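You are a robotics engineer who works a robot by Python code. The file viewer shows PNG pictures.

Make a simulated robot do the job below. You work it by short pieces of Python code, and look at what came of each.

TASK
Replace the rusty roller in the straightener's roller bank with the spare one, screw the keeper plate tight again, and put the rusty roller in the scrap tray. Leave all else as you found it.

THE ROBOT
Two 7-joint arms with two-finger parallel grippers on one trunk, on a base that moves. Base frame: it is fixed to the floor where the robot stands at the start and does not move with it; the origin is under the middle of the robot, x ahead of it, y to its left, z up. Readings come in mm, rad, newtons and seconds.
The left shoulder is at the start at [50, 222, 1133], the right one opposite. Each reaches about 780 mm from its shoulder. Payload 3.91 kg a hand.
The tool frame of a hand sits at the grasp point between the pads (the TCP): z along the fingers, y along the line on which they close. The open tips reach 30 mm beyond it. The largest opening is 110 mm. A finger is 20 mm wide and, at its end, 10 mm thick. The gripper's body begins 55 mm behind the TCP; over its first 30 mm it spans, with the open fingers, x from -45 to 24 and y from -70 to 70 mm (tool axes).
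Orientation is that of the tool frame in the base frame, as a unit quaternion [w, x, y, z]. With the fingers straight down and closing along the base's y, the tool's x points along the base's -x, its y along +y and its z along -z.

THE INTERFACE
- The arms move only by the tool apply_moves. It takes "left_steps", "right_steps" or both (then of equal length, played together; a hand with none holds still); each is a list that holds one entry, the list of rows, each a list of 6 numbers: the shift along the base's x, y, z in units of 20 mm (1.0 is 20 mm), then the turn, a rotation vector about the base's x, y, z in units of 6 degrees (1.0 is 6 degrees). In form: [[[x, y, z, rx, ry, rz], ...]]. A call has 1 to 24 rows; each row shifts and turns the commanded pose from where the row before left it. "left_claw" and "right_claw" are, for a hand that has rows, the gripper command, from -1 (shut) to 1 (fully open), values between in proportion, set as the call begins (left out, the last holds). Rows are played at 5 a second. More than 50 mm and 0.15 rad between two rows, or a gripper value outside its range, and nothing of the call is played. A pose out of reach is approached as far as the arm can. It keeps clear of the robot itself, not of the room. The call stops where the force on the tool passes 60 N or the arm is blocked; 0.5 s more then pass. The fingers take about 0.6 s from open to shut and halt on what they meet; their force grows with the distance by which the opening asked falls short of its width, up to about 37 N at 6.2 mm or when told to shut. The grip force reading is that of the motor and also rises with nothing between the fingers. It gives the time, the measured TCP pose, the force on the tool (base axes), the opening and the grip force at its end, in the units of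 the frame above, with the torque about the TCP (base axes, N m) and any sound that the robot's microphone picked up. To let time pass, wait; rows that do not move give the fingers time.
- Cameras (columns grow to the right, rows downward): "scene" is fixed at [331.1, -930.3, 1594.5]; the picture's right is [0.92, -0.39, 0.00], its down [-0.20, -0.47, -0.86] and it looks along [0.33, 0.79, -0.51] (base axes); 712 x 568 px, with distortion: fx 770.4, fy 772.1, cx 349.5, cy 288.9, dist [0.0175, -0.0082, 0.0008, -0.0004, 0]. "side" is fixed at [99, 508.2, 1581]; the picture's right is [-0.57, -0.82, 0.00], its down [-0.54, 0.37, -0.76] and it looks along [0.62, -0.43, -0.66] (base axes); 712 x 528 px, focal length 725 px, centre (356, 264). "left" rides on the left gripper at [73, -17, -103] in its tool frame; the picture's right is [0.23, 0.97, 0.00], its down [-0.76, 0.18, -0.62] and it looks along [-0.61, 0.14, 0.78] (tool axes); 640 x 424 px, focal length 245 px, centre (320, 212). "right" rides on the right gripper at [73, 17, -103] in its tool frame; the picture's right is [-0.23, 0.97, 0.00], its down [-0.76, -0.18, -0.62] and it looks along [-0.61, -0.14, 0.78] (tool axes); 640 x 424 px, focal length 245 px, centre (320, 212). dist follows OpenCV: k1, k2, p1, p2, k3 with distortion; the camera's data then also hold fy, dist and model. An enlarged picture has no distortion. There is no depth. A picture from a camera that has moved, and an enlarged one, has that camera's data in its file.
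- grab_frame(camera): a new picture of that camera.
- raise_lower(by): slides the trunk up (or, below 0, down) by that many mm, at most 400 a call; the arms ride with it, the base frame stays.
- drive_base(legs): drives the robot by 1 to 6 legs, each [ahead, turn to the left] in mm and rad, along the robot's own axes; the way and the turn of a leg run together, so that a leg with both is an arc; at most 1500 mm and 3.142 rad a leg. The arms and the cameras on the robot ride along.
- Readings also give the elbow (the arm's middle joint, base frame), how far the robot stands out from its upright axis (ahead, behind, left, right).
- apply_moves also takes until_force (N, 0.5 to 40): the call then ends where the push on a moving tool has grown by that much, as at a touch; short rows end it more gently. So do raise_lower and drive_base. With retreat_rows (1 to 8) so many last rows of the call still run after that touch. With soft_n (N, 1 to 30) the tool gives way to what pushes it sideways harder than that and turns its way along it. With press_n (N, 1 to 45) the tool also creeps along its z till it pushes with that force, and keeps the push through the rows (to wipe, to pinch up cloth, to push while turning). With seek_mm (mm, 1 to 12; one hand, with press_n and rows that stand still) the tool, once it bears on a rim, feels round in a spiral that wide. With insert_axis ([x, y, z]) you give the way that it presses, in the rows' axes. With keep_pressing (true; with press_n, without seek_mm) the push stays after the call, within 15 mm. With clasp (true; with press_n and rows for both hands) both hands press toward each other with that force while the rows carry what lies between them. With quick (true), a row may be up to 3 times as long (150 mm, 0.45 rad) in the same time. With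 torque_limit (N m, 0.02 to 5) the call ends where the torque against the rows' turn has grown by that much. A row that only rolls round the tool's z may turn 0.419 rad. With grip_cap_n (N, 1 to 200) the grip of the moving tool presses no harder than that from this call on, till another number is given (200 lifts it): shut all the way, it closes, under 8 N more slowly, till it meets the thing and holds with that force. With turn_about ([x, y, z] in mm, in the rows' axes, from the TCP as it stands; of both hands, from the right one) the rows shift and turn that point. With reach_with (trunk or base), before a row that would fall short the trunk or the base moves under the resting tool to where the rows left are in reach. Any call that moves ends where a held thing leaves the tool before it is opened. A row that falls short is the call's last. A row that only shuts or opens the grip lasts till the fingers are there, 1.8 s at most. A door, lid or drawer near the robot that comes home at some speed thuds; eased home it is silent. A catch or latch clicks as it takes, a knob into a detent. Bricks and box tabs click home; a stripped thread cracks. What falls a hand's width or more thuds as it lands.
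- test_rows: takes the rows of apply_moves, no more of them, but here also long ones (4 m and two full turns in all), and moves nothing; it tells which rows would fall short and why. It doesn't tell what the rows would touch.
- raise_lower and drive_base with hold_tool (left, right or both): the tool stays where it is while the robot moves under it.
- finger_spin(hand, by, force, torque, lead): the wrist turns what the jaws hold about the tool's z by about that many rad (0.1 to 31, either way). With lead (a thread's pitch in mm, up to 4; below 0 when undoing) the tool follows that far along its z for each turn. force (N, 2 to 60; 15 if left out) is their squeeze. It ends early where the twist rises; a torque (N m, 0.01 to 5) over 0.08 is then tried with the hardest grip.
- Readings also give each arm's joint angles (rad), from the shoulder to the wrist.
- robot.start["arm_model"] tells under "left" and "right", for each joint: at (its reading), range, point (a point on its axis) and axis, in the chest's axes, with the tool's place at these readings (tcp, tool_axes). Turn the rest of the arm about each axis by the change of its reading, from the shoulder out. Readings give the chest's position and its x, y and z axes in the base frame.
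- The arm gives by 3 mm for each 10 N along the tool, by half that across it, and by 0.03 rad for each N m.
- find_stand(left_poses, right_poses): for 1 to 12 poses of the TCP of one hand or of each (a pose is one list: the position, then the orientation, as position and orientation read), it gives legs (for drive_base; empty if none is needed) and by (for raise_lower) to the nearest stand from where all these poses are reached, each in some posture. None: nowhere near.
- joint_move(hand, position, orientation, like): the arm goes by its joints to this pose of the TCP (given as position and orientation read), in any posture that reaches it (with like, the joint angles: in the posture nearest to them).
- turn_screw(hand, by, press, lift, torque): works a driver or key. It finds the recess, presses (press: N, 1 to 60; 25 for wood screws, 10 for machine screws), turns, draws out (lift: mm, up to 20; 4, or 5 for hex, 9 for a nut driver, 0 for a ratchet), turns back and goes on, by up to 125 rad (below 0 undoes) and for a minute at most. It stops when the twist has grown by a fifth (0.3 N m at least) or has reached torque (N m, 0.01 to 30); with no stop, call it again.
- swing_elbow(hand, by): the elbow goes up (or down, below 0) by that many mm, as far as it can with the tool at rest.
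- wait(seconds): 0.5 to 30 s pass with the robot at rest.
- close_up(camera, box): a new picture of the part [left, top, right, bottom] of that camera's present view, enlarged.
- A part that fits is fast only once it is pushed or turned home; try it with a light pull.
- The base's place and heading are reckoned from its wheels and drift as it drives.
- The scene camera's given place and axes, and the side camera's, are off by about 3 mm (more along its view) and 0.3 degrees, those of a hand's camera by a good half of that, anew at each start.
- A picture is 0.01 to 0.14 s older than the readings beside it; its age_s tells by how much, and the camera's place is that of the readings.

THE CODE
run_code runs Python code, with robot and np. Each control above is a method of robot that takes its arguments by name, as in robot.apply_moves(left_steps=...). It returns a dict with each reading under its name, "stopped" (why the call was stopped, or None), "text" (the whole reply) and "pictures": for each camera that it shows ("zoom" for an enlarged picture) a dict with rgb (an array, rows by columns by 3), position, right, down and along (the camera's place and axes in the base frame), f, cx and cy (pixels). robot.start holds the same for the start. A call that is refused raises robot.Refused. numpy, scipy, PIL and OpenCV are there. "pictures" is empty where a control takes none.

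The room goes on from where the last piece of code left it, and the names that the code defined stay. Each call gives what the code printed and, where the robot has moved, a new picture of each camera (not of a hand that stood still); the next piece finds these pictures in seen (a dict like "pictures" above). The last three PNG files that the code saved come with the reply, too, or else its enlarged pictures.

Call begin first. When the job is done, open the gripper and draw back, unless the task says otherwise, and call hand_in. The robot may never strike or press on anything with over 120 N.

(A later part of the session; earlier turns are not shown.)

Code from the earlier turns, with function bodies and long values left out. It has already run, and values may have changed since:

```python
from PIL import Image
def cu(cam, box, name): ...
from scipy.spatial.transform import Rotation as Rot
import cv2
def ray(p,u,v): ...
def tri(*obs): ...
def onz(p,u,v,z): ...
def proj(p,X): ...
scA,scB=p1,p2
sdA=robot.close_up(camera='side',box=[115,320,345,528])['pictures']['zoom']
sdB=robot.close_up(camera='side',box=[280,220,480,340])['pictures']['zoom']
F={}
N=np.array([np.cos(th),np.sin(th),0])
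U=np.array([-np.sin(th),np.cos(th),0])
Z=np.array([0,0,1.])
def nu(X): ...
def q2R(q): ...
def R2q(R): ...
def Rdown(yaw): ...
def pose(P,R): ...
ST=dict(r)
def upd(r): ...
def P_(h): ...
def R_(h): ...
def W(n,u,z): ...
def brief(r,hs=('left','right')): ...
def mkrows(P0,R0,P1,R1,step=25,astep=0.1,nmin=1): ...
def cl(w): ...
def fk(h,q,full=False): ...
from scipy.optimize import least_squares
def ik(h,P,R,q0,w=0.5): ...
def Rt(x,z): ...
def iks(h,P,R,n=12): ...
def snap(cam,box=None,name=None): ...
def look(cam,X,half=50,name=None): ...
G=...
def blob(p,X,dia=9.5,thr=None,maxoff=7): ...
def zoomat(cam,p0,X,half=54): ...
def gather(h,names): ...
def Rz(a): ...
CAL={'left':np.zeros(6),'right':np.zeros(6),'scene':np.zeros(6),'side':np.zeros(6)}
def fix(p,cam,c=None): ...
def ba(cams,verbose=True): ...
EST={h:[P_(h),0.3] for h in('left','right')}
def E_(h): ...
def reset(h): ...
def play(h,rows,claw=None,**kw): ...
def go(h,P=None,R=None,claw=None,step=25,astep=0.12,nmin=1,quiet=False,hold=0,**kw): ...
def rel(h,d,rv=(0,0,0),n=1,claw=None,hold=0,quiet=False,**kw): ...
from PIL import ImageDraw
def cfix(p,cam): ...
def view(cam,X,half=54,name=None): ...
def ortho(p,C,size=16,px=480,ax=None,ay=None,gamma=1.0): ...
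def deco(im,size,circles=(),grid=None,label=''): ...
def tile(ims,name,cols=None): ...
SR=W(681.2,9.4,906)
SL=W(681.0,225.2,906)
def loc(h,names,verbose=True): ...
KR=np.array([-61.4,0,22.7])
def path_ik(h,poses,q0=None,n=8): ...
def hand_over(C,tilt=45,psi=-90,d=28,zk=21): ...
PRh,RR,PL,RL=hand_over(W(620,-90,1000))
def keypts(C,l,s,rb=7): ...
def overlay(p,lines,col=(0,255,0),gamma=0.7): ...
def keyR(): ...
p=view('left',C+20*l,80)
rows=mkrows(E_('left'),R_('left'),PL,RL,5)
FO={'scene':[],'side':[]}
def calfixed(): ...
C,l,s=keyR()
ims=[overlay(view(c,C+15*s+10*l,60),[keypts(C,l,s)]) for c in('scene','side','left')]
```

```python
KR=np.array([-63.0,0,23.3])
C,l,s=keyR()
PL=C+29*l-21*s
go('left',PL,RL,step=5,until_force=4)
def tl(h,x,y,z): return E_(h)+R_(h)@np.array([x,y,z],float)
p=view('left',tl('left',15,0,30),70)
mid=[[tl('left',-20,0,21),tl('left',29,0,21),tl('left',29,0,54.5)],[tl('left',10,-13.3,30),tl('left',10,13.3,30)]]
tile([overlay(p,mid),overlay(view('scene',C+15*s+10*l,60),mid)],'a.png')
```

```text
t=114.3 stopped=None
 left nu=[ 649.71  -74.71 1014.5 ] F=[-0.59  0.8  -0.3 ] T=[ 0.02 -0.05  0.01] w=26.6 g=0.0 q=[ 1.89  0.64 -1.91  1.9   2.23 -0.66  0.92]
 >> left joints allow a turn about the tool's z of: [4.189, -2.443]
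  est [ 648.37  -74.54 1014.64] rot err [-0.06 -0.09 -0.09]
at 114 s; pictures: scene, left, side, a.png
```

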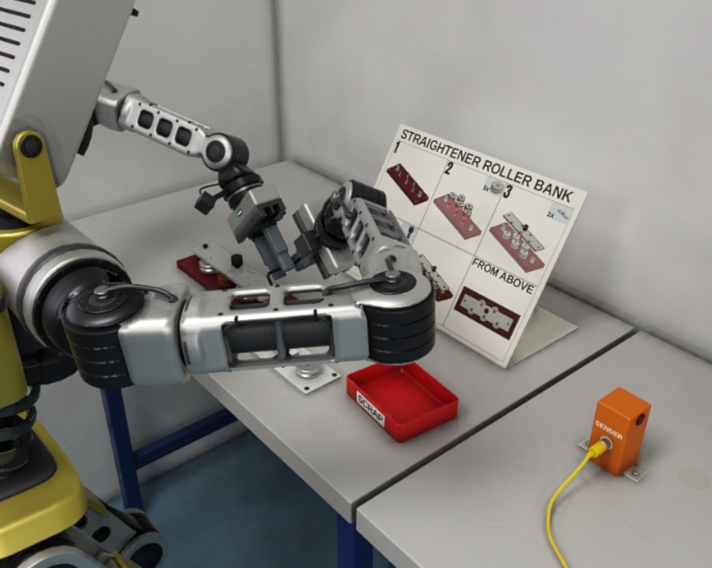

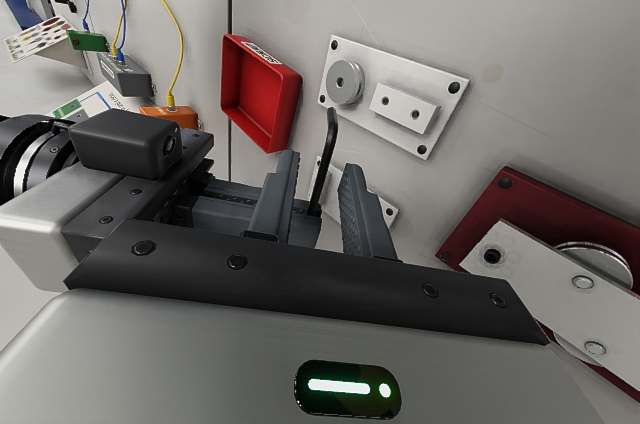

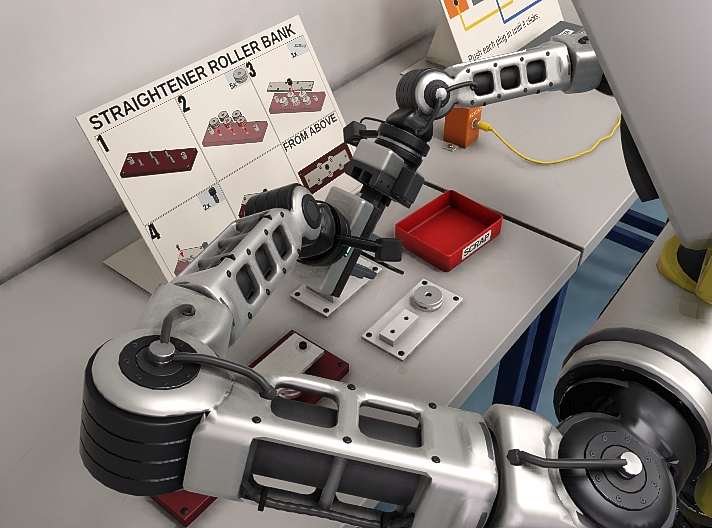

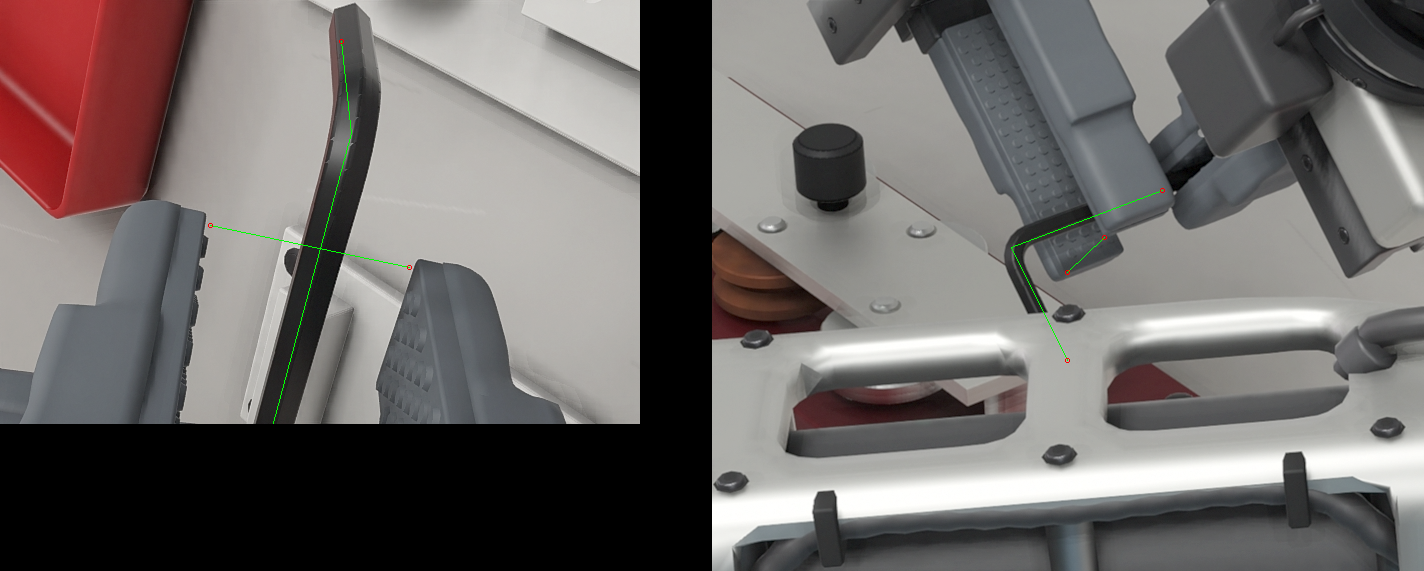

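```python
rel('left',0.4*R_('left')[:,1],hold=1,quiet=True)
rel('left',[0,0,0],claw=cl(10),hold=2,quiet=True)
r=rel('left',[0,0,0],claw=-1,hold=4);brief(r,('right',))
HO=dict(PR=E_('right'),RR=R_('right'),PL=E_('left'),RL=R_('left'))
assert ST['left_width']>2.5 and ST['left_grasp_force']>30
rel('right',[0,0,0],claw=cl(26),hold=3)
p=view('left',tl('left',15,0,30),70)
rel('right',-60*R_('right')[:,2],n=8)
tile([overlay(p,mid),overlay(view('scene',C+15*s+10*l,60),mid)],'a.png')
```

```text
t=117.2 stopped=None
 left nu=[ 649.67  -74.49 1014.4 ] F=[ 0.01  0.73 -0.1 ] T=[-0.02 -0.1  -0.07] w=3.9 g=36.9 q=[ 1.89  0.64 -1.91  1.9   2.21 -0.66  0.93]
 >> left joints allow a turn about the tool's z of: [4.189, -2.443]
  est [ 648.71  -74.34 1014.42]
t=117.2 stopped=None
 right nu=[ 682.5  -105.32 1016.9 ] F=[ 0.39  0.61 -0.6 ] T=[0.02 0.02 0.07] w=4.4 g=37.1 q=[ 1.66  0.75 -1.63  1.8  -1.05  0.89  0.9 ]
 >> left joints allow a turn about the tool's z of: [4.189, -2.443]
t=118.4 stopped=None
 right nu=[ 682.5  -105.32 1016.9 ] F=[ 0.71 -0.42  0.3 ] T=[ 0.04  0.02 -0.03] w=26.4 g=0.1 q=[ 1.66  0.75 -1.63  1.8  -1.05  0.89  0.9 ]
 >> right joints allow a turn about the tool's z of: [2.967, -4.014]
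  est [ 681.75 -105.77 1016.27]
t=120.5 stopped=None
 right nu=[ 682.24 -148.67 1059.  ] F=[-0.23 -0.77 -0.5 ] T=[-0.02 -0.02  0.02] w=26.4 g=0.1 q=[ 1.72  0.86 -1.57  1.8  -0.96  1.03  0.85]
 >> right joints allow a turn about the tool's z of: [2.793, -4.014]
  est [ 682.06 -148.4  1058.78]
at 120 s; pictures: scene, right, left, side, a.png
```

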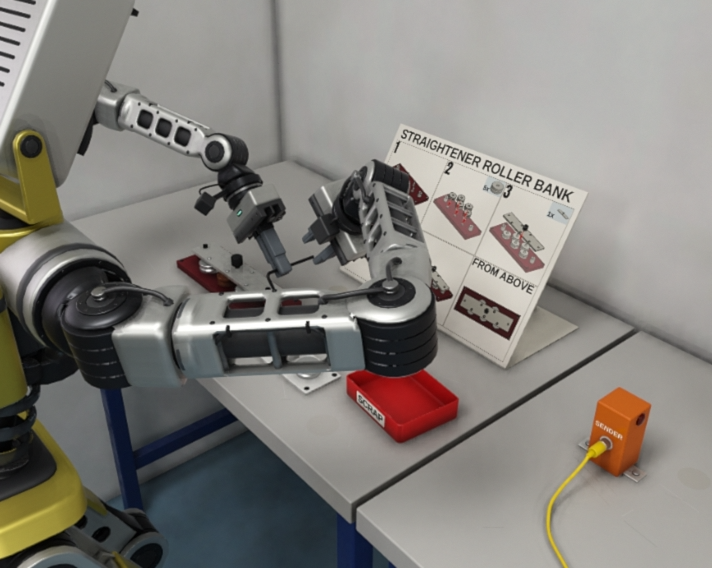

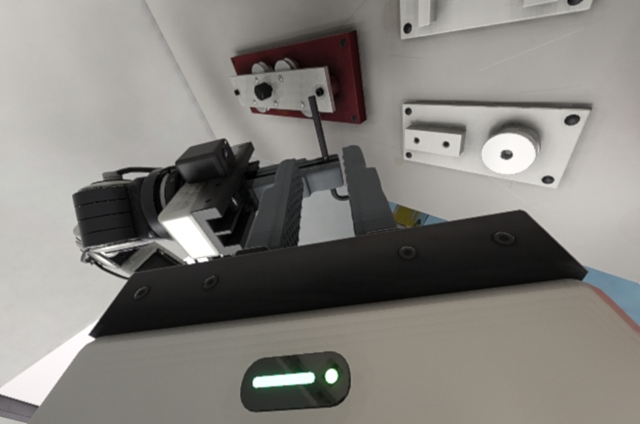

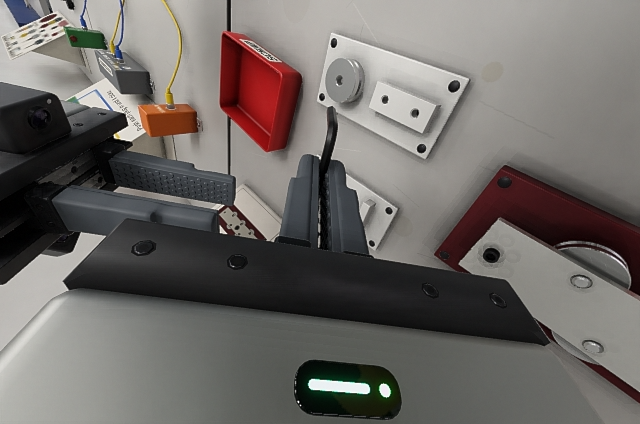

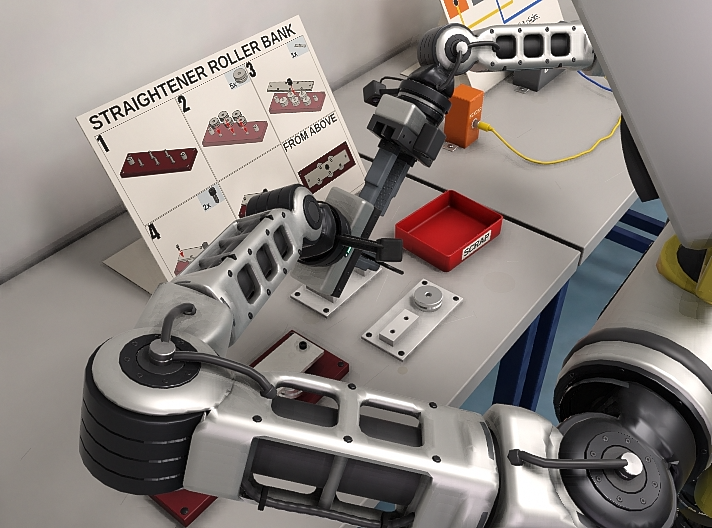

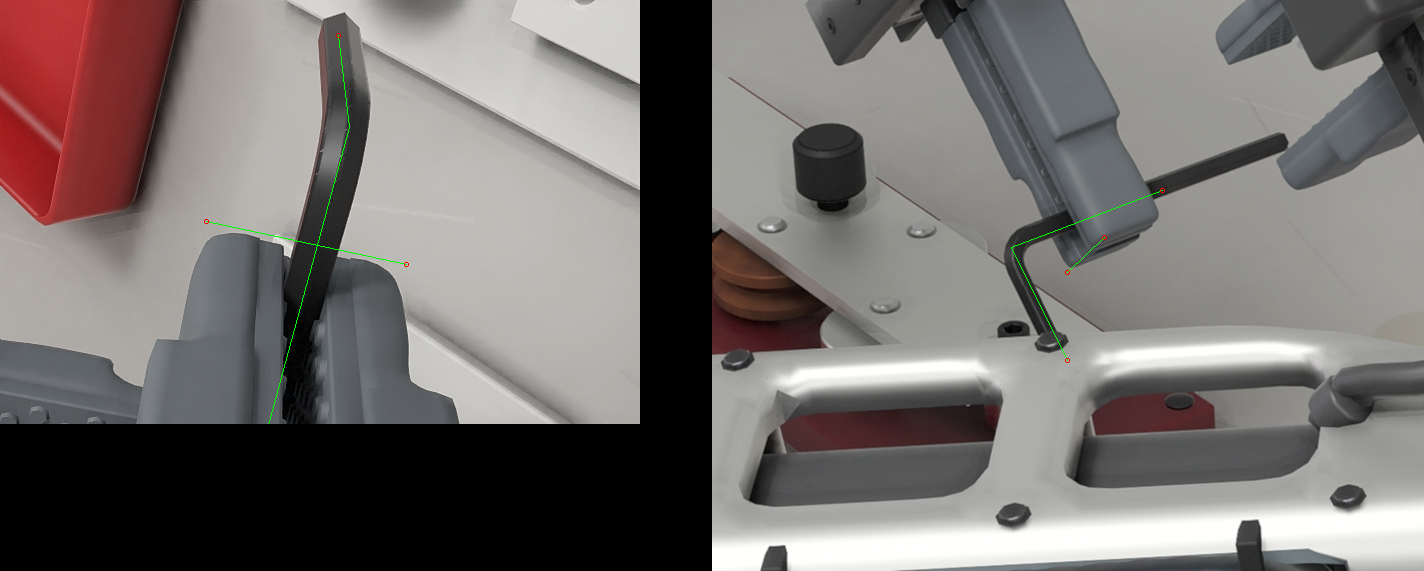

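```python
go('right',W(600,-330,1080),Rt(N,-Z),quiet=True)
go('right',W(520,-420,1060),Rt(U,-Z))
def mount(h):
    r=robot.grab_frame(camera=h);p=r['pictures'][h];R=R_(h)
    return R.T@(p['position']-P_(h)),R.T@np.array([p['right'],p['down'],p['along']]).T,r
for i in range(3):
    a,b,r=mount('left');print(a,b.ravel())
print(r.keys(), r['text'])
KT=np.array([29.5,0,54.5])
RK=Rz(5)@Rt(-N,-Z)
go('left',SR+40*Z-RK@KT,RK)
for i in range(3):
    a,b,r=mount('left');print(a,b.ravel())
for i in range(3):
    rel('left',[0,0,-5],quiet=True);a,b,r=mount('left');print(a,b.ravel())
```

```text
t=125.9 stopped=None
 right nu=[ 520.19 -419.02 1060.  ] F=[ 0.14 -1.61  0.3 ] T=[ 0.01  0.04 -0.02] w=26.4 g=0.0 q=[ 2.02  1.57 -1.54  2.28 -1.26  1.92 -0.8 ]
 >> right joints allow a turn about the tool's z of: [3.665, -2.094]
  est [ 520.08 -419.57 1060.  ] rot err [-0.21 -0.3   0.31]
[  72.84  -17.46 -102.93] [ 0.23 -0.76 -0.61  0.97  0.18  0.14  0.   -0.62  0.78]
[  72.84  -17.46 -102.93] [ 0.23 -0.76 -0.61  0.97  0.18  0.14  0.   -0.62  0.78]
[  72.84  -17.46 -102.93] [ 0.23 -0.76 -0.61  0.97  0.18  0.14  0.   -0.62  0.78]
dict_keys(['stopped', 'text', 'taken', 'pictures']) taken
t=127.7 stopped=None
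 left nu=[ 710.29   12.46 1000.6 ] F=[-0.34 -0.11 -0.4 ] T=[-0.02 -0.02  0.  ] w=3.9 g=36.9 q=[ 2.09  0.33 -2.13  1.54  2.1  -1.25  1.06]
 >> left joints allow a turn about the tool's z of: [4.189, -2.094]
  est [ 710.47   12.16 1000.54] rot err [-0.11  0.01  0.1 ]
[  73.66  -18.69 -102.24] [ 0.23 -0.76 -0.61  0.97  0.18  0.14 -0.   -0.62  0.78]
[  73.66  -18.69 -102.24] [ 0.23 -0.76 -0.61  0.97  0.18  0.14 -0.   -0.62  0.78]
[  73.66  -18.69 -102.24] [ 0.23 -0.76 -0.61  0.97  0.18  0.14 -0.   -0.62  0.78]
[  73.81  -16.93 -104.35] [ 0.23 -0.76 -0.61  0.97  0.18  0.14  0.   -0.62  0.78]
[  73.11  -15.48 -102.55] [ 0.23 -0.76 -0.61  0.97  0.18  0.14 -0.   -0.62  0.78]
[  72.25  -17.33 -104.46] [ 0.23 -0.76 -0.61  0.97  0.18  0.14 -0.   -0.62  0.78]
at 130 s; pictures: scene, right, left, side
```

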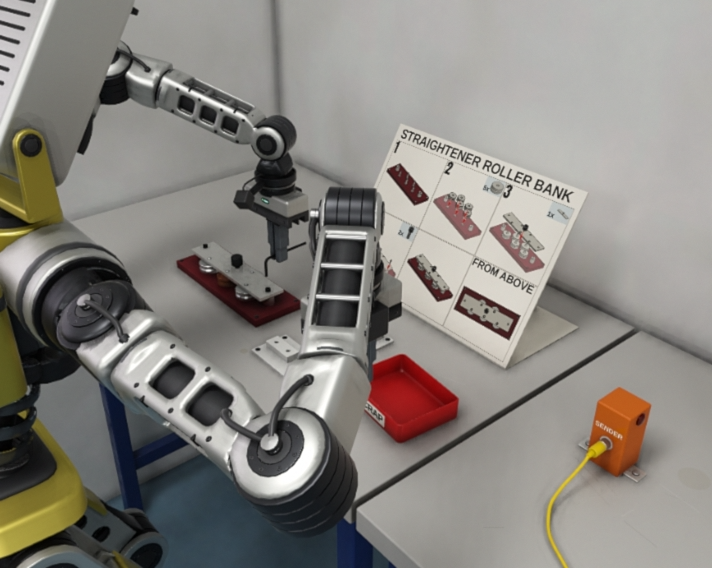

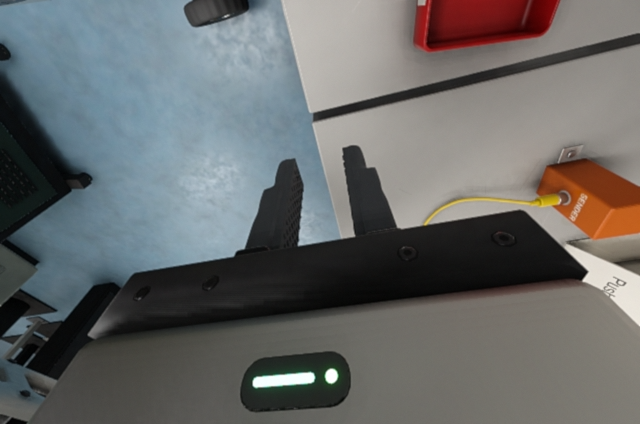

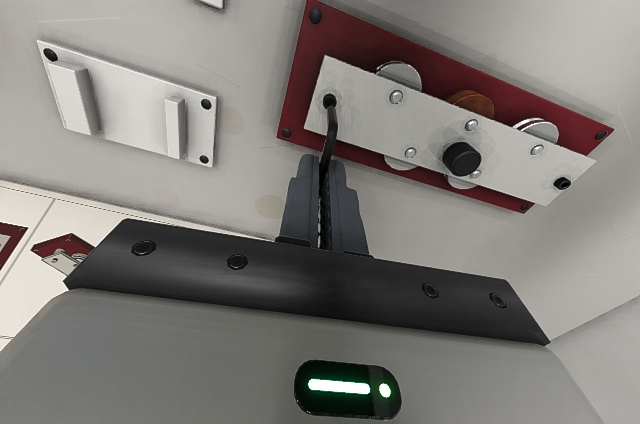

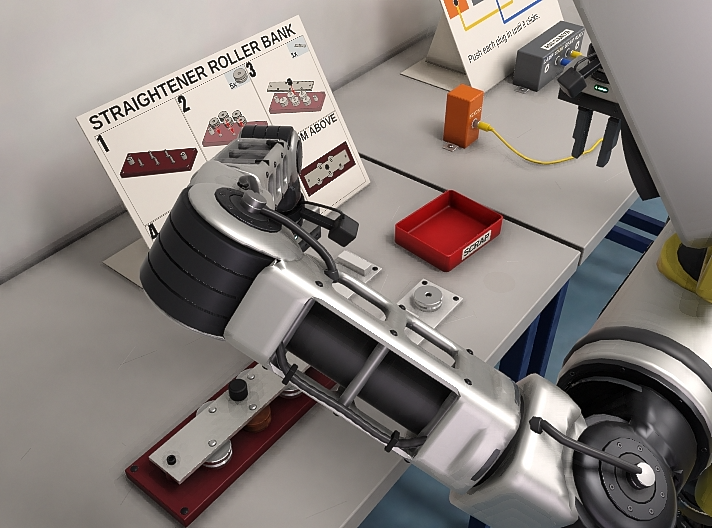

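```python
MT={'left':np.array([73,-17.2,-103.1]),'right':np.array([73,17.2,-103.1])}
LASTP={}
def cfix(p,cam):
    if cam in MT:
        p=dict(p);R=R_(cam);m=np.array(p['position'])-R@MT[cam]
        if cam not in LASTP or np.linalg.norm(LASTP[cam]-m)>0.25:
            v=EST[cam][1];k=v/(v+0.3);EST[cam]=[EST[cam][0]+k*(m-EST[cam][0]),v*(1-k)];LASTP[cam]=m
        p['position']=E_(cam)+R@MT[cam]
    return fix(p,cam)
def tipw(): return E_('left')+R_('left')@KT
def hexpts(C,R,r=2.887):
    return [C+r*(np.cos(a)*R[:,0]+np.sin(a)*R[:,1]) for a in np.radians(np.arange(0,361,60))]
def circ(C,r,n=25): return [C+r*(np.cos(a)*N+np.sin(a)*U) for a in np.linspace(0,2*np.pi,n)]
def keyview(S,name='a.png',fixed='scene'):
    p=view('left',S);T=tipw();R=R_('left')
    a=overlay(p,[hexpts(T,R),circ(S,4.85)],gamma=0.5)
    o=deco(ortho(p,S,20,424,gamma=0.45),20,[4.85])
    q=view(fixed,S+10*Z,40)
    b=overlay(q,[[T,T+33.5*Z,T+33.5*Z-R[:,0]*92],circ(S,4.85)],gamma=0.6)
    c=proj(q,S+10*Z).astype(int);x0=max(0,c[0]-106);y0=max(0,c[1]-106)
    b=cv2.resize(b[y0:y0+212,x0:x0+212],(424,424),interpolation=cv2.INTER_CUBIC)
    tile([a[:,108:532],o,b],name);print('tip',nu(T),'tip-S',nu(T-S));return p,q
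go('left',SR+4*Z-RK@KT,RK,step=5,until_force=3)
p,q=keyview(SR)
```

```text
t=130.9 stopped=None
 left nu=[711.37  10.47 964.9 ] F=[ 0.41 -0.02 -0.6 ] T=[0.02 0.   0.  ] w=3.9 g=37.2 q=[ 2.04  0.31 -2.17  1.55  2.07 -1.18  1.07]
 >> left joints allow a turn about the tool's z of: [4.189, -2.094]
  est [710.77  11.63 964.59] rot err [-0.24 -0.09  0.1 ]
tip [681.41   8.71 909.99] tip-S [ 0.21 -0.69  3.99]
at 131 s; pictures: scene, left, side, a.png
```

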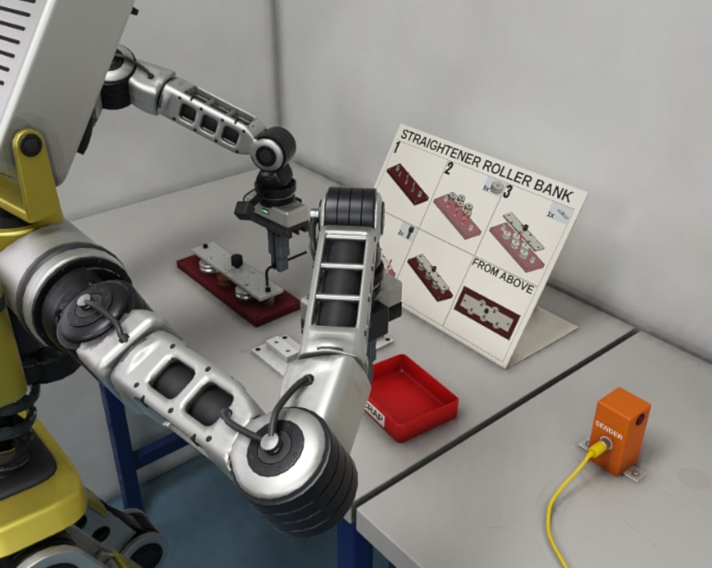

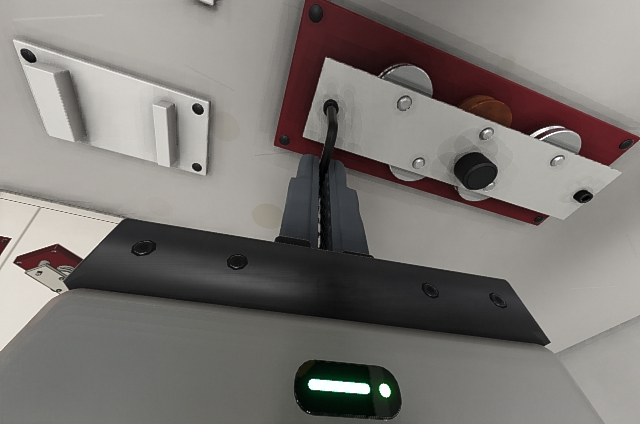

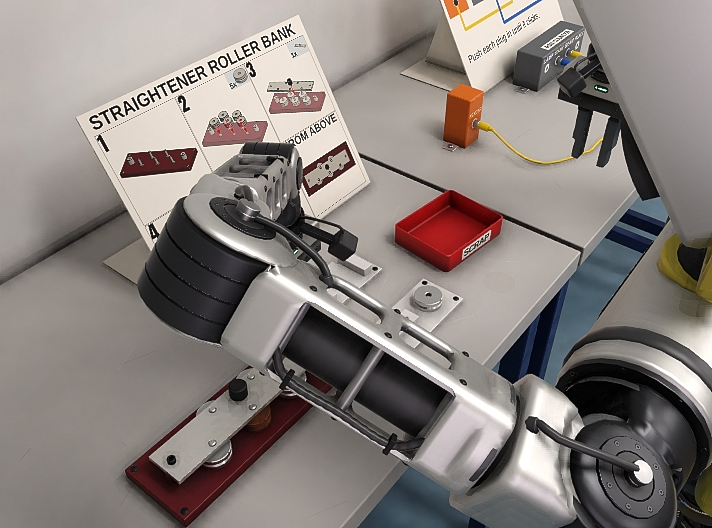

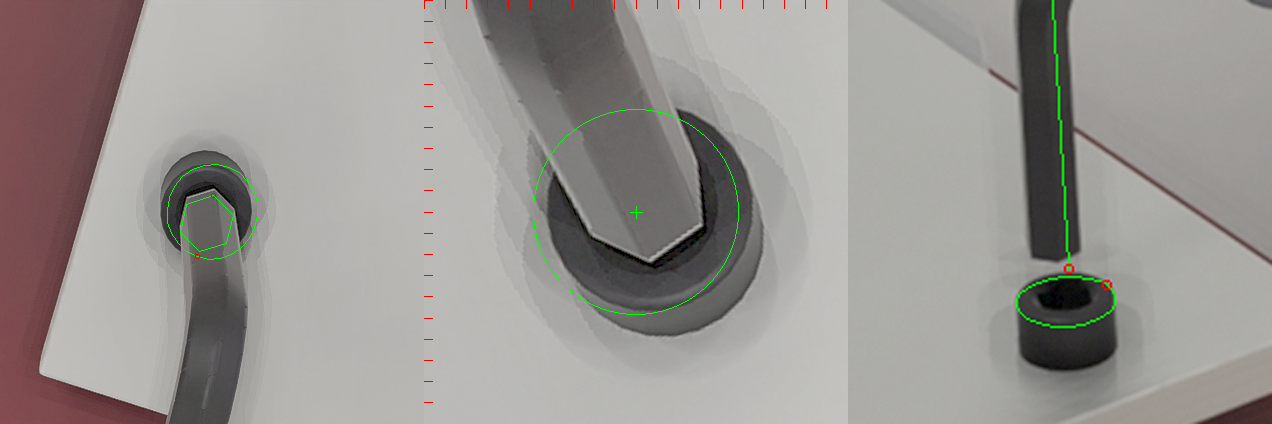

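```python
rel('left',W(1.0,0.3,-3),n=2,hold=1)
p,q=keyview(SR)
```

```text
t=131.6 stopped=None
 left nu=[710.33  12.24 961.1 ] F=[ 0.64 -0.3   0.2 ] T=[ 0.02  0.01 -0.02] w=3.9 g=36.8 q=[ 2.03  0.31 -2.17  1.54  2.06 -1.17  1.07]
 >> left joints allow a turn about the tool's z of: [4.189, -2.094]
  est [711.45  11.93 961.44]
tip [682.16   8.93 906.89] tip-S [ 0.96 -0.47  0.89]
at 132 s; pictures: scene, left, side, a.png
```

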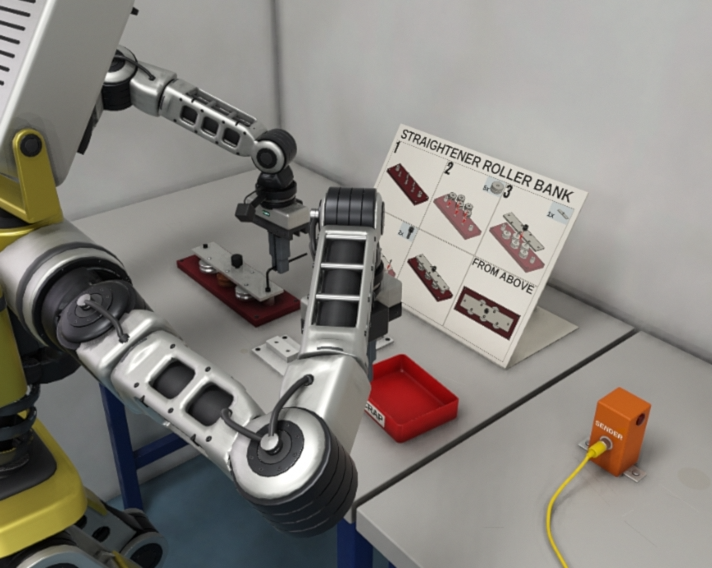

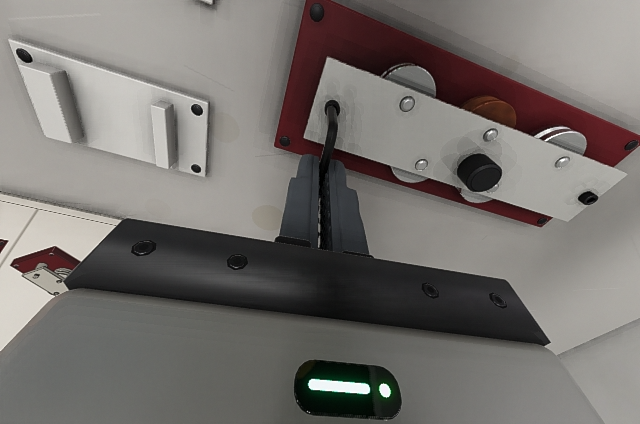

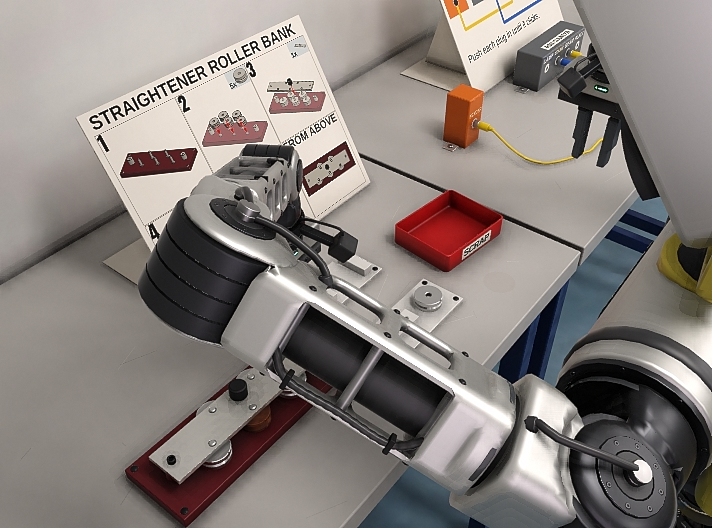

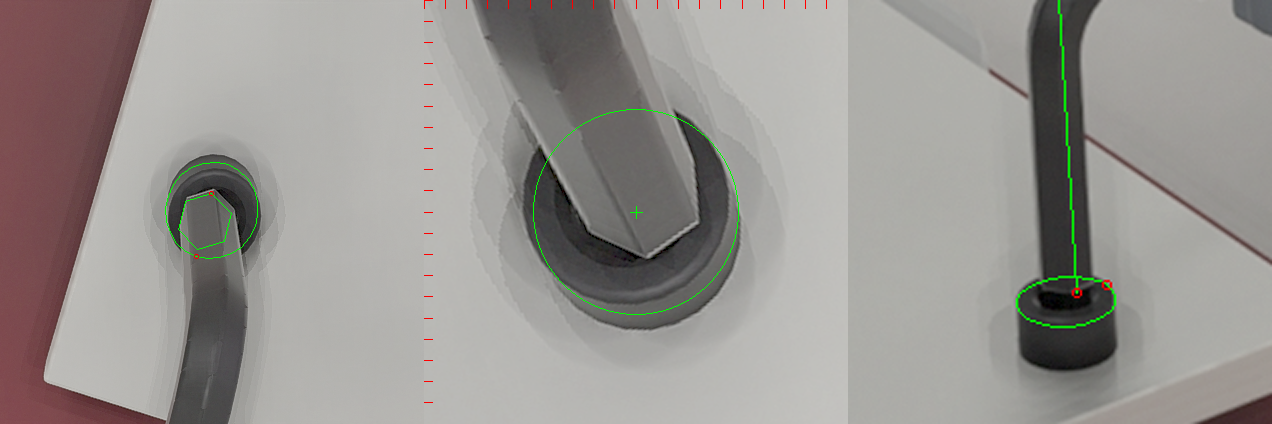

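```python
rel('left',W(0.3,0.85,-0.5),n=2,hold=2)
p,q=keyview(SR)
```

```text
t=132.5 stopped=None
 left nu=[711.6   12.28 962.1 ] F=[-0.93  0.38  0.  ] T=[-0.03 -0.02  0.  ] w=3.9 g=37.1 q=[ 2.03  0.32 -2.18  1.55  2.06 -1.17  1.07]
 >> left joints allow a turn about the tool's z of: [4.189, -2.094]
  est [711.73  12.57 961.11]
tip [682.26   9.74 906.58] tip-S [1.06 0.34 0.58]
at 133 s; pictures: scene, side, a.png
```

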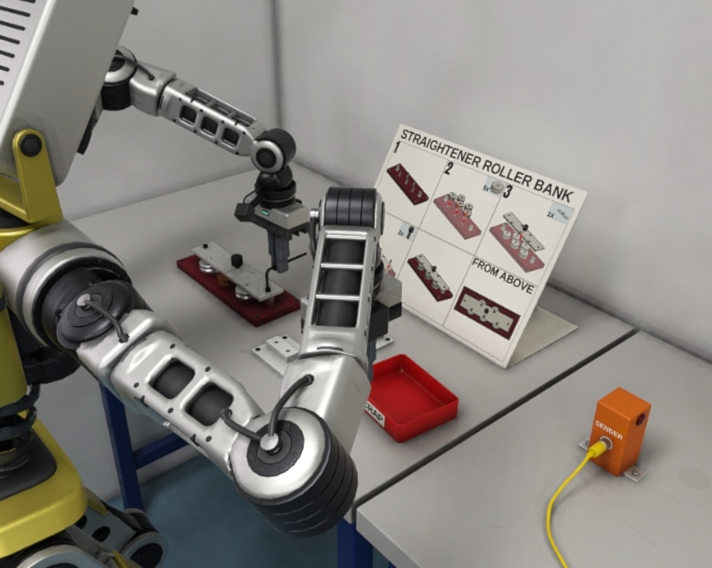

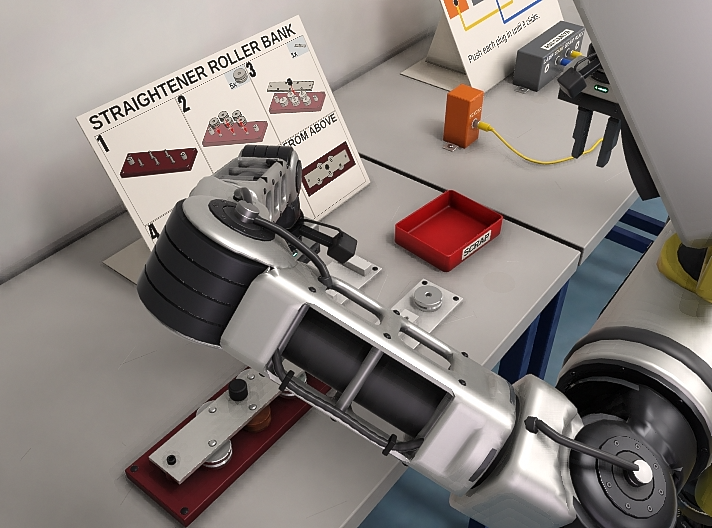

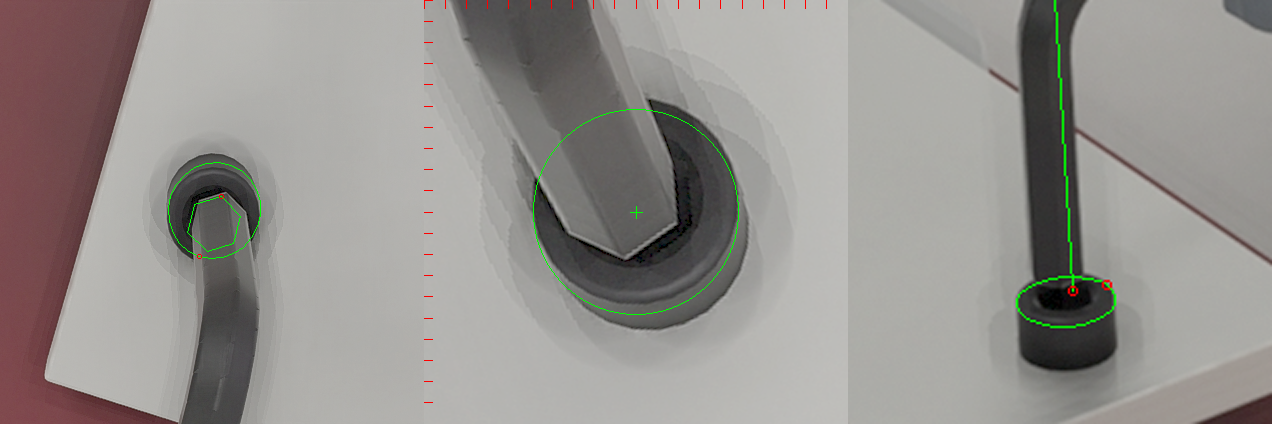

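```python
rel('left',W(0.4,-0.3,-0.8),n=1,hold=1,quiet=True)
r=rel('left',W(0,0,-6),n=12,until_force=4)
r=upd(robot.wait(seconds=0.5));brief(r,('left',))
p,q=keyview(SR)
```

```text
t=135.7 stopped=None
 left nu=[712.46  12.02 956.7 ] F=[-1.09 -0.51  2.  ] T=[ 0.05  0.08 -0.01] w=3.9 g=37.1 q=[ 2.02  0.31 -2.18  1.54  2.05 -1.16  1.07]
 >> left joints allow a turn about the tool's z of: [4.189, -2.094]
  est [711.88  12.33 954.6 ]
t=136.2 stopped=None
 left nu=[712.46  12.02 956.6 ] F=[0.31 0.33 2.3 ] T=[0.   0.05 0.01] w=3.9 g=37.2 q=[ 2.02  0.31 -2.18  1.54  2.05 -1.16  1.07]
tip [682.63   9.47 900.23] tip-S [ 1.43  0.07 -5.77]
at 136 s; pictures: scene, left, side, a.png
```

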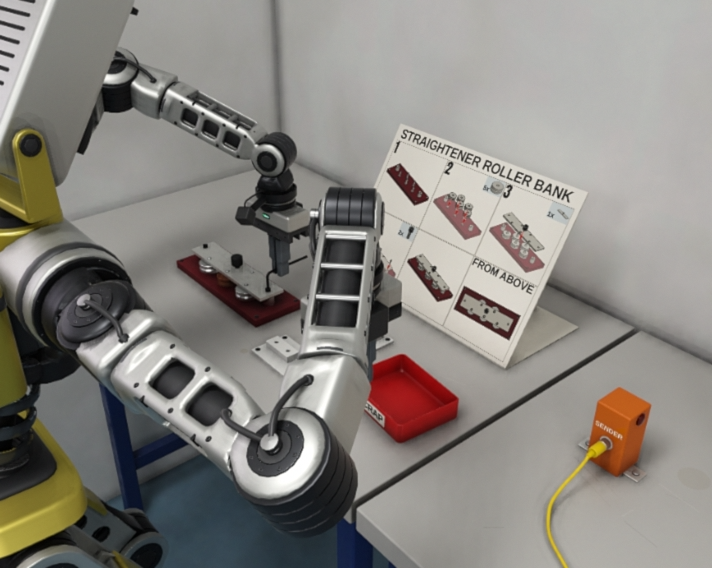

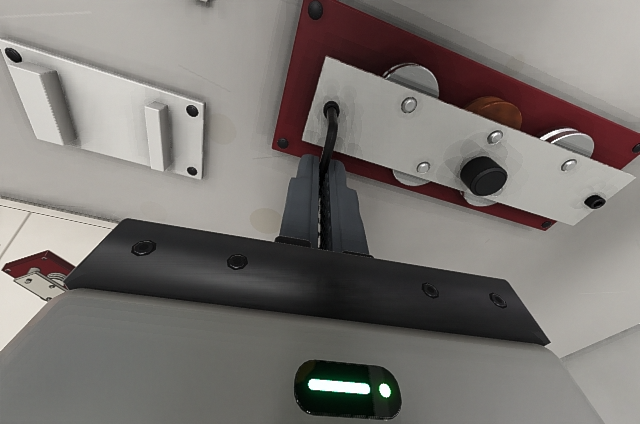

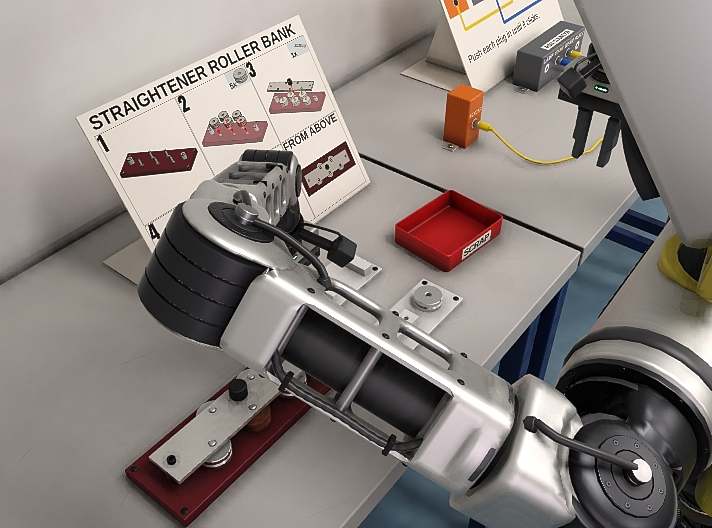

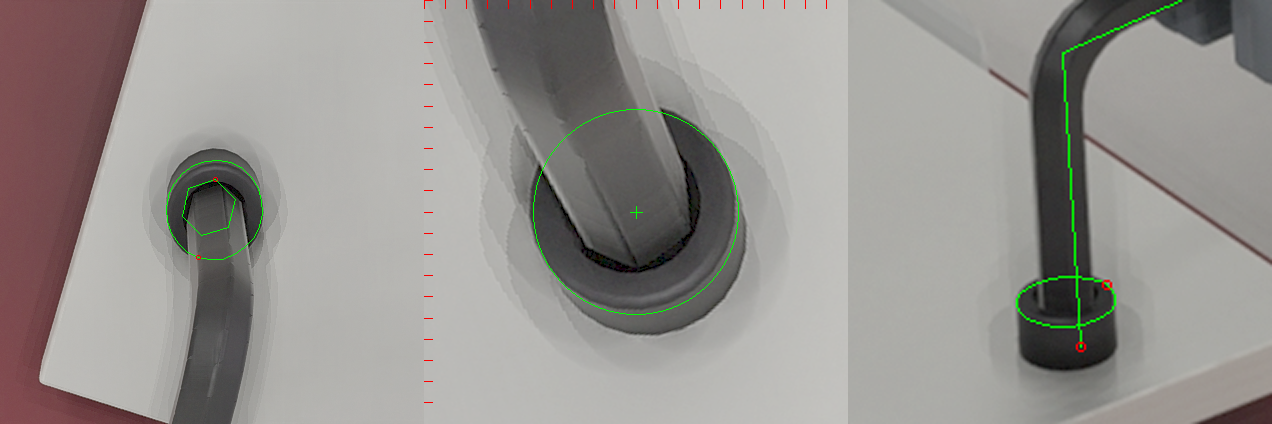

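```python
KT=np.array([31.0,0,53.2])
def yaw(h='left'):
    x=R_(h)[:,0];return float(np.degrees(np.arctan2(-x@U,-x@N)))
def turn(deg,n=1,dz=0,hold=2,**kw):
    off=-(R_('left')@KT);off[2]=0;rows=[]
    for i in range(n):
        o2=Rz(deg/n)@off;d=o2-off+dz/n*Z;off=o2
        rows.append([float(x) for x in list(d/20)+[0,0,deg/n/6]])
    r=play('left',rows+[[0.]*6]*hold,**kw)
    Ff=np.array(r['left_ft_force']);T=np.array(r['left_ft_torque']);a=-(R_('left')@KT)/1000
    Ts=T+np.cross(a,Ff);R=R_('left')
    print('yaw %.1f Tscrew %.2f Tz %.2f Ftool'%(yaw(),Ts[2],T[2]),R.T@Ff,'Ttool',R.T@T,'w',r['left_width'],'g',r['left_grasp_force'],'z %.1f'%P_('left')[2],r['stopped'] or '',[l for l in r['text'].split('\n') if 'sound' in l or 'heard' in l])
    return Ts[2],r
rel('left',[0,0,-0.3],hold=2,quiet=True)
for i in range(8):
    t,r=turn(1.5)
    if abs(t)>0.9 or r['left_width']>5.2:break
p,q=keyview(SR)
```

```text
yaw 6.5 Tscrew -0.05 Tz -0.03 Ftool [-0.18 -0.63 -3.9 ] Ttool [0.   0.12 0.03] w 3.9 g 36.9 z 954.8  []
yaw 7.8 Tscrew 0.00 Tz 0.02 Ftool [ 0.69 -0.56 -2.4 ] Ttool [ 0.04  0.12 -0.02] w 3.9 g 36.9 z 955.9  []
yaw 9.4 Tscrew 0.01 Tz 0.04 Ftool [-0.05 -1.05 -3.09] Ttool [ 0.07  0.07 -0.04] w 3.9 g 36.8 z 955.4  []
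yaw 10.9 Tscrew 0.04 Tz 0.03 Ftool [ 0.23  0.22 -2.7 ] Ttool [ 0.07  0.07 -0.03] w 3.9 g 37.1 z 955.6  []
yaw 12.5 Tscrew 0.03 Tz 0.08 Ftool [ 0.12 -1.65 -0.89] Ttool [ 0.06  0.02 -0.08] w 3.9 g 37.0 z 955.7  []
yaw 14.1 Tscrew -0.02 Tz 0.01 Ftool [ 0.25 -1.02 -1.89] Ttool [ 0.06  0.08 -0.01] w 3.9 g 37.6 z 954.9  []
yaw 15.5 Tscrew 0.03 Tz 0.06 Ftool [-0.25 -1.12 -1.79] Ttool [ 0.06  0.04 -0.06] w 3.9 g 36.4 z 956.4  []
yaw 16.9 Tscrew 0.01 Tz 0.04 Ftool [-1.67 -1.11 -0.28] Ttool [-0.03 -0.05 -0.04] w 3.9 g 37.2 z 955.0  []
tip [681.43   9.37 901.96] tip-S [ 0.23 -0.03 -4.04]
at 143 s; pictures: scene, left, side, a.png
```

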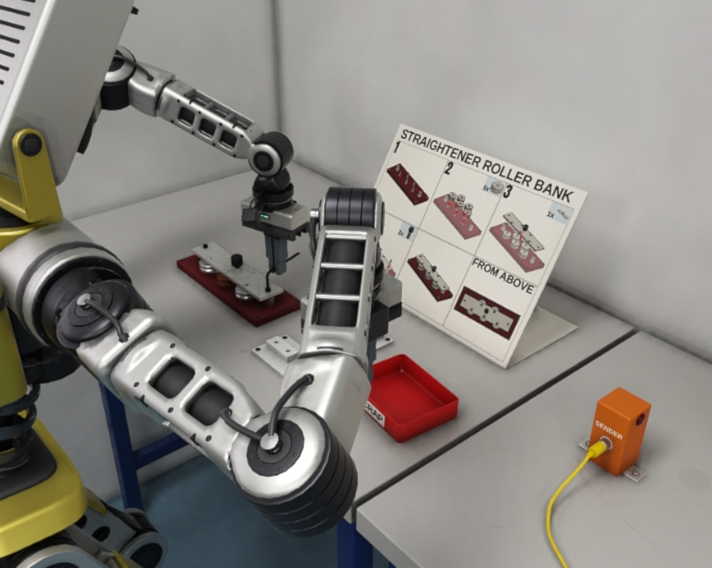

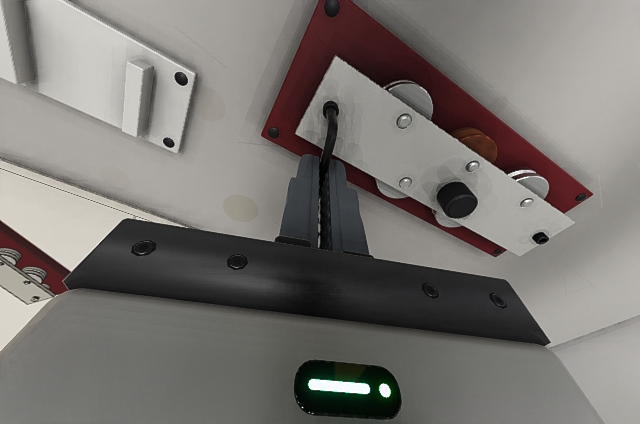

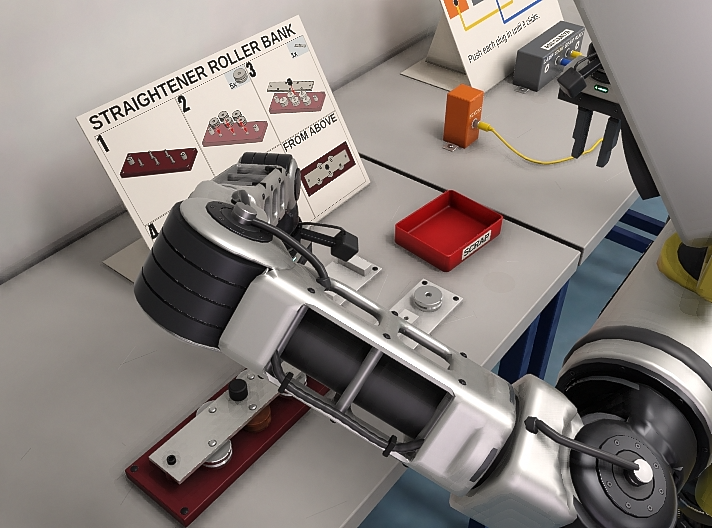

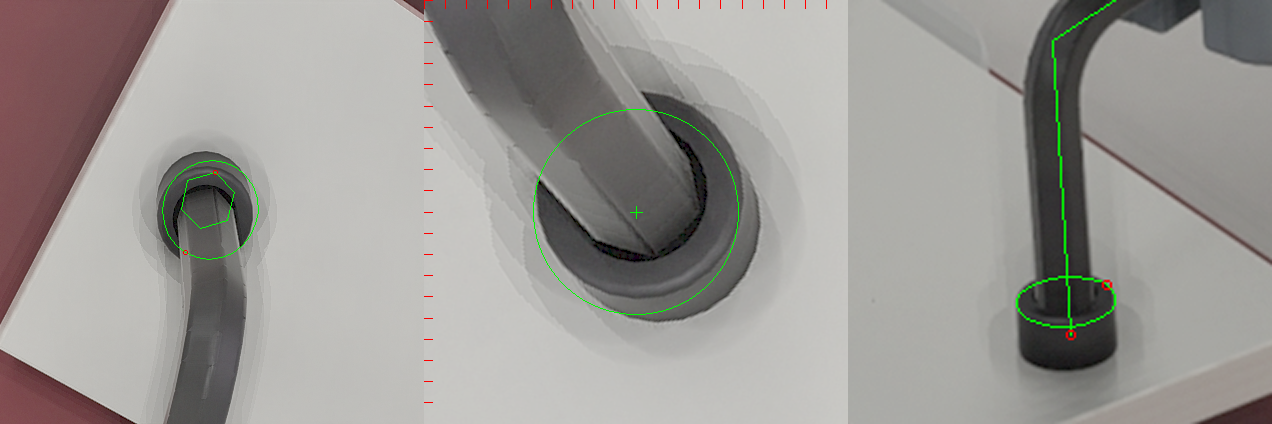

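```python
for i in range(10):
    t,r=turn(1.5)
    if abs(t)>0.9 or r['left_width']>5.2:break
p,q=keyview(SR)
```

```text
yaw 18.6 Tscrew -0.02 Tz 0.00 Ftool [-1.37 -0.5  -2.6 ] Ttool [ 0.06  0.05 -0.  ] w 3.9 g 37.3 z 955.6  []
yaw 19.8 Tscrew -0.05 Tz -0.02 Ftool [-0.29 -0.96  0.11] Ttool [-0.03  0.02  0.02] w 3.9 g 36.7 z 955.7  []
yaw 21.5 Tscrew -0.00 Tz 0.02 Ftool [ 1.62 -0.77 -0.39] Ttool [ 0.04  0.06 -0.02] w 3.9 g 37.2 z 954.8  []
yaw 22.9 Tscrew -0.00 Tz 0.01 Ftool [ 0.02 -0.37 -2.7 ] Ttool [-0.01  0.11 -0.01] w 3.9 g 37.2 z 956.9  []
yaw 24.5 Tscrew -0.06 Tz -0.04 Ftool [ 0.24 -0.59 -2.5 ] Ttool [0.03 0.1  0.04] w 3.9 g 37.3 z 955.7  []
yaw 26.1 Tscrew -0.00 Tz 0.03 Ftool [ 0.6  -1.1  -2.39] Ttool [ 0.03  0.15 -0.03] w 3.9 g 36.7 z 954.8  []
yaw 27.6 Tscrew 0.02 Tz 0.09 Ftool [ 0.18 -2.21 -1.68] Ttool [ 0.09  0.09 -0.09] w 3.9 g 36.8 z 955.5  []
yaw 28.9 Tscrew -0.03 Tz 0.05 Ftool [ 1.08 -2.61 -0.09] Ttool [ 0.09  0.08 -0.05] w 3.9 g 37.4 z 954.6  []
yaw 30.4 Tscrew 0.04 Tz 0.09 Ftool [ 1.83 -1.56 -0.19] Ttool [ 0.11  0.07 -0.09] w 3.9 g 36.8 z 953.9  []
yaw 31.8 Tscrew 0.02 Tz 0.08 Ftool [ 0.26 -1.97  0.61] Ttool [ 0.06 -0.01 -0.08] w 3.9 g 36.8 z 955.8  []
tip [680.78   9.77 902.01] tip-S [-0.42  0.37 -3.99]
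at 150 s; pictures: scene, left, side, a.png
```

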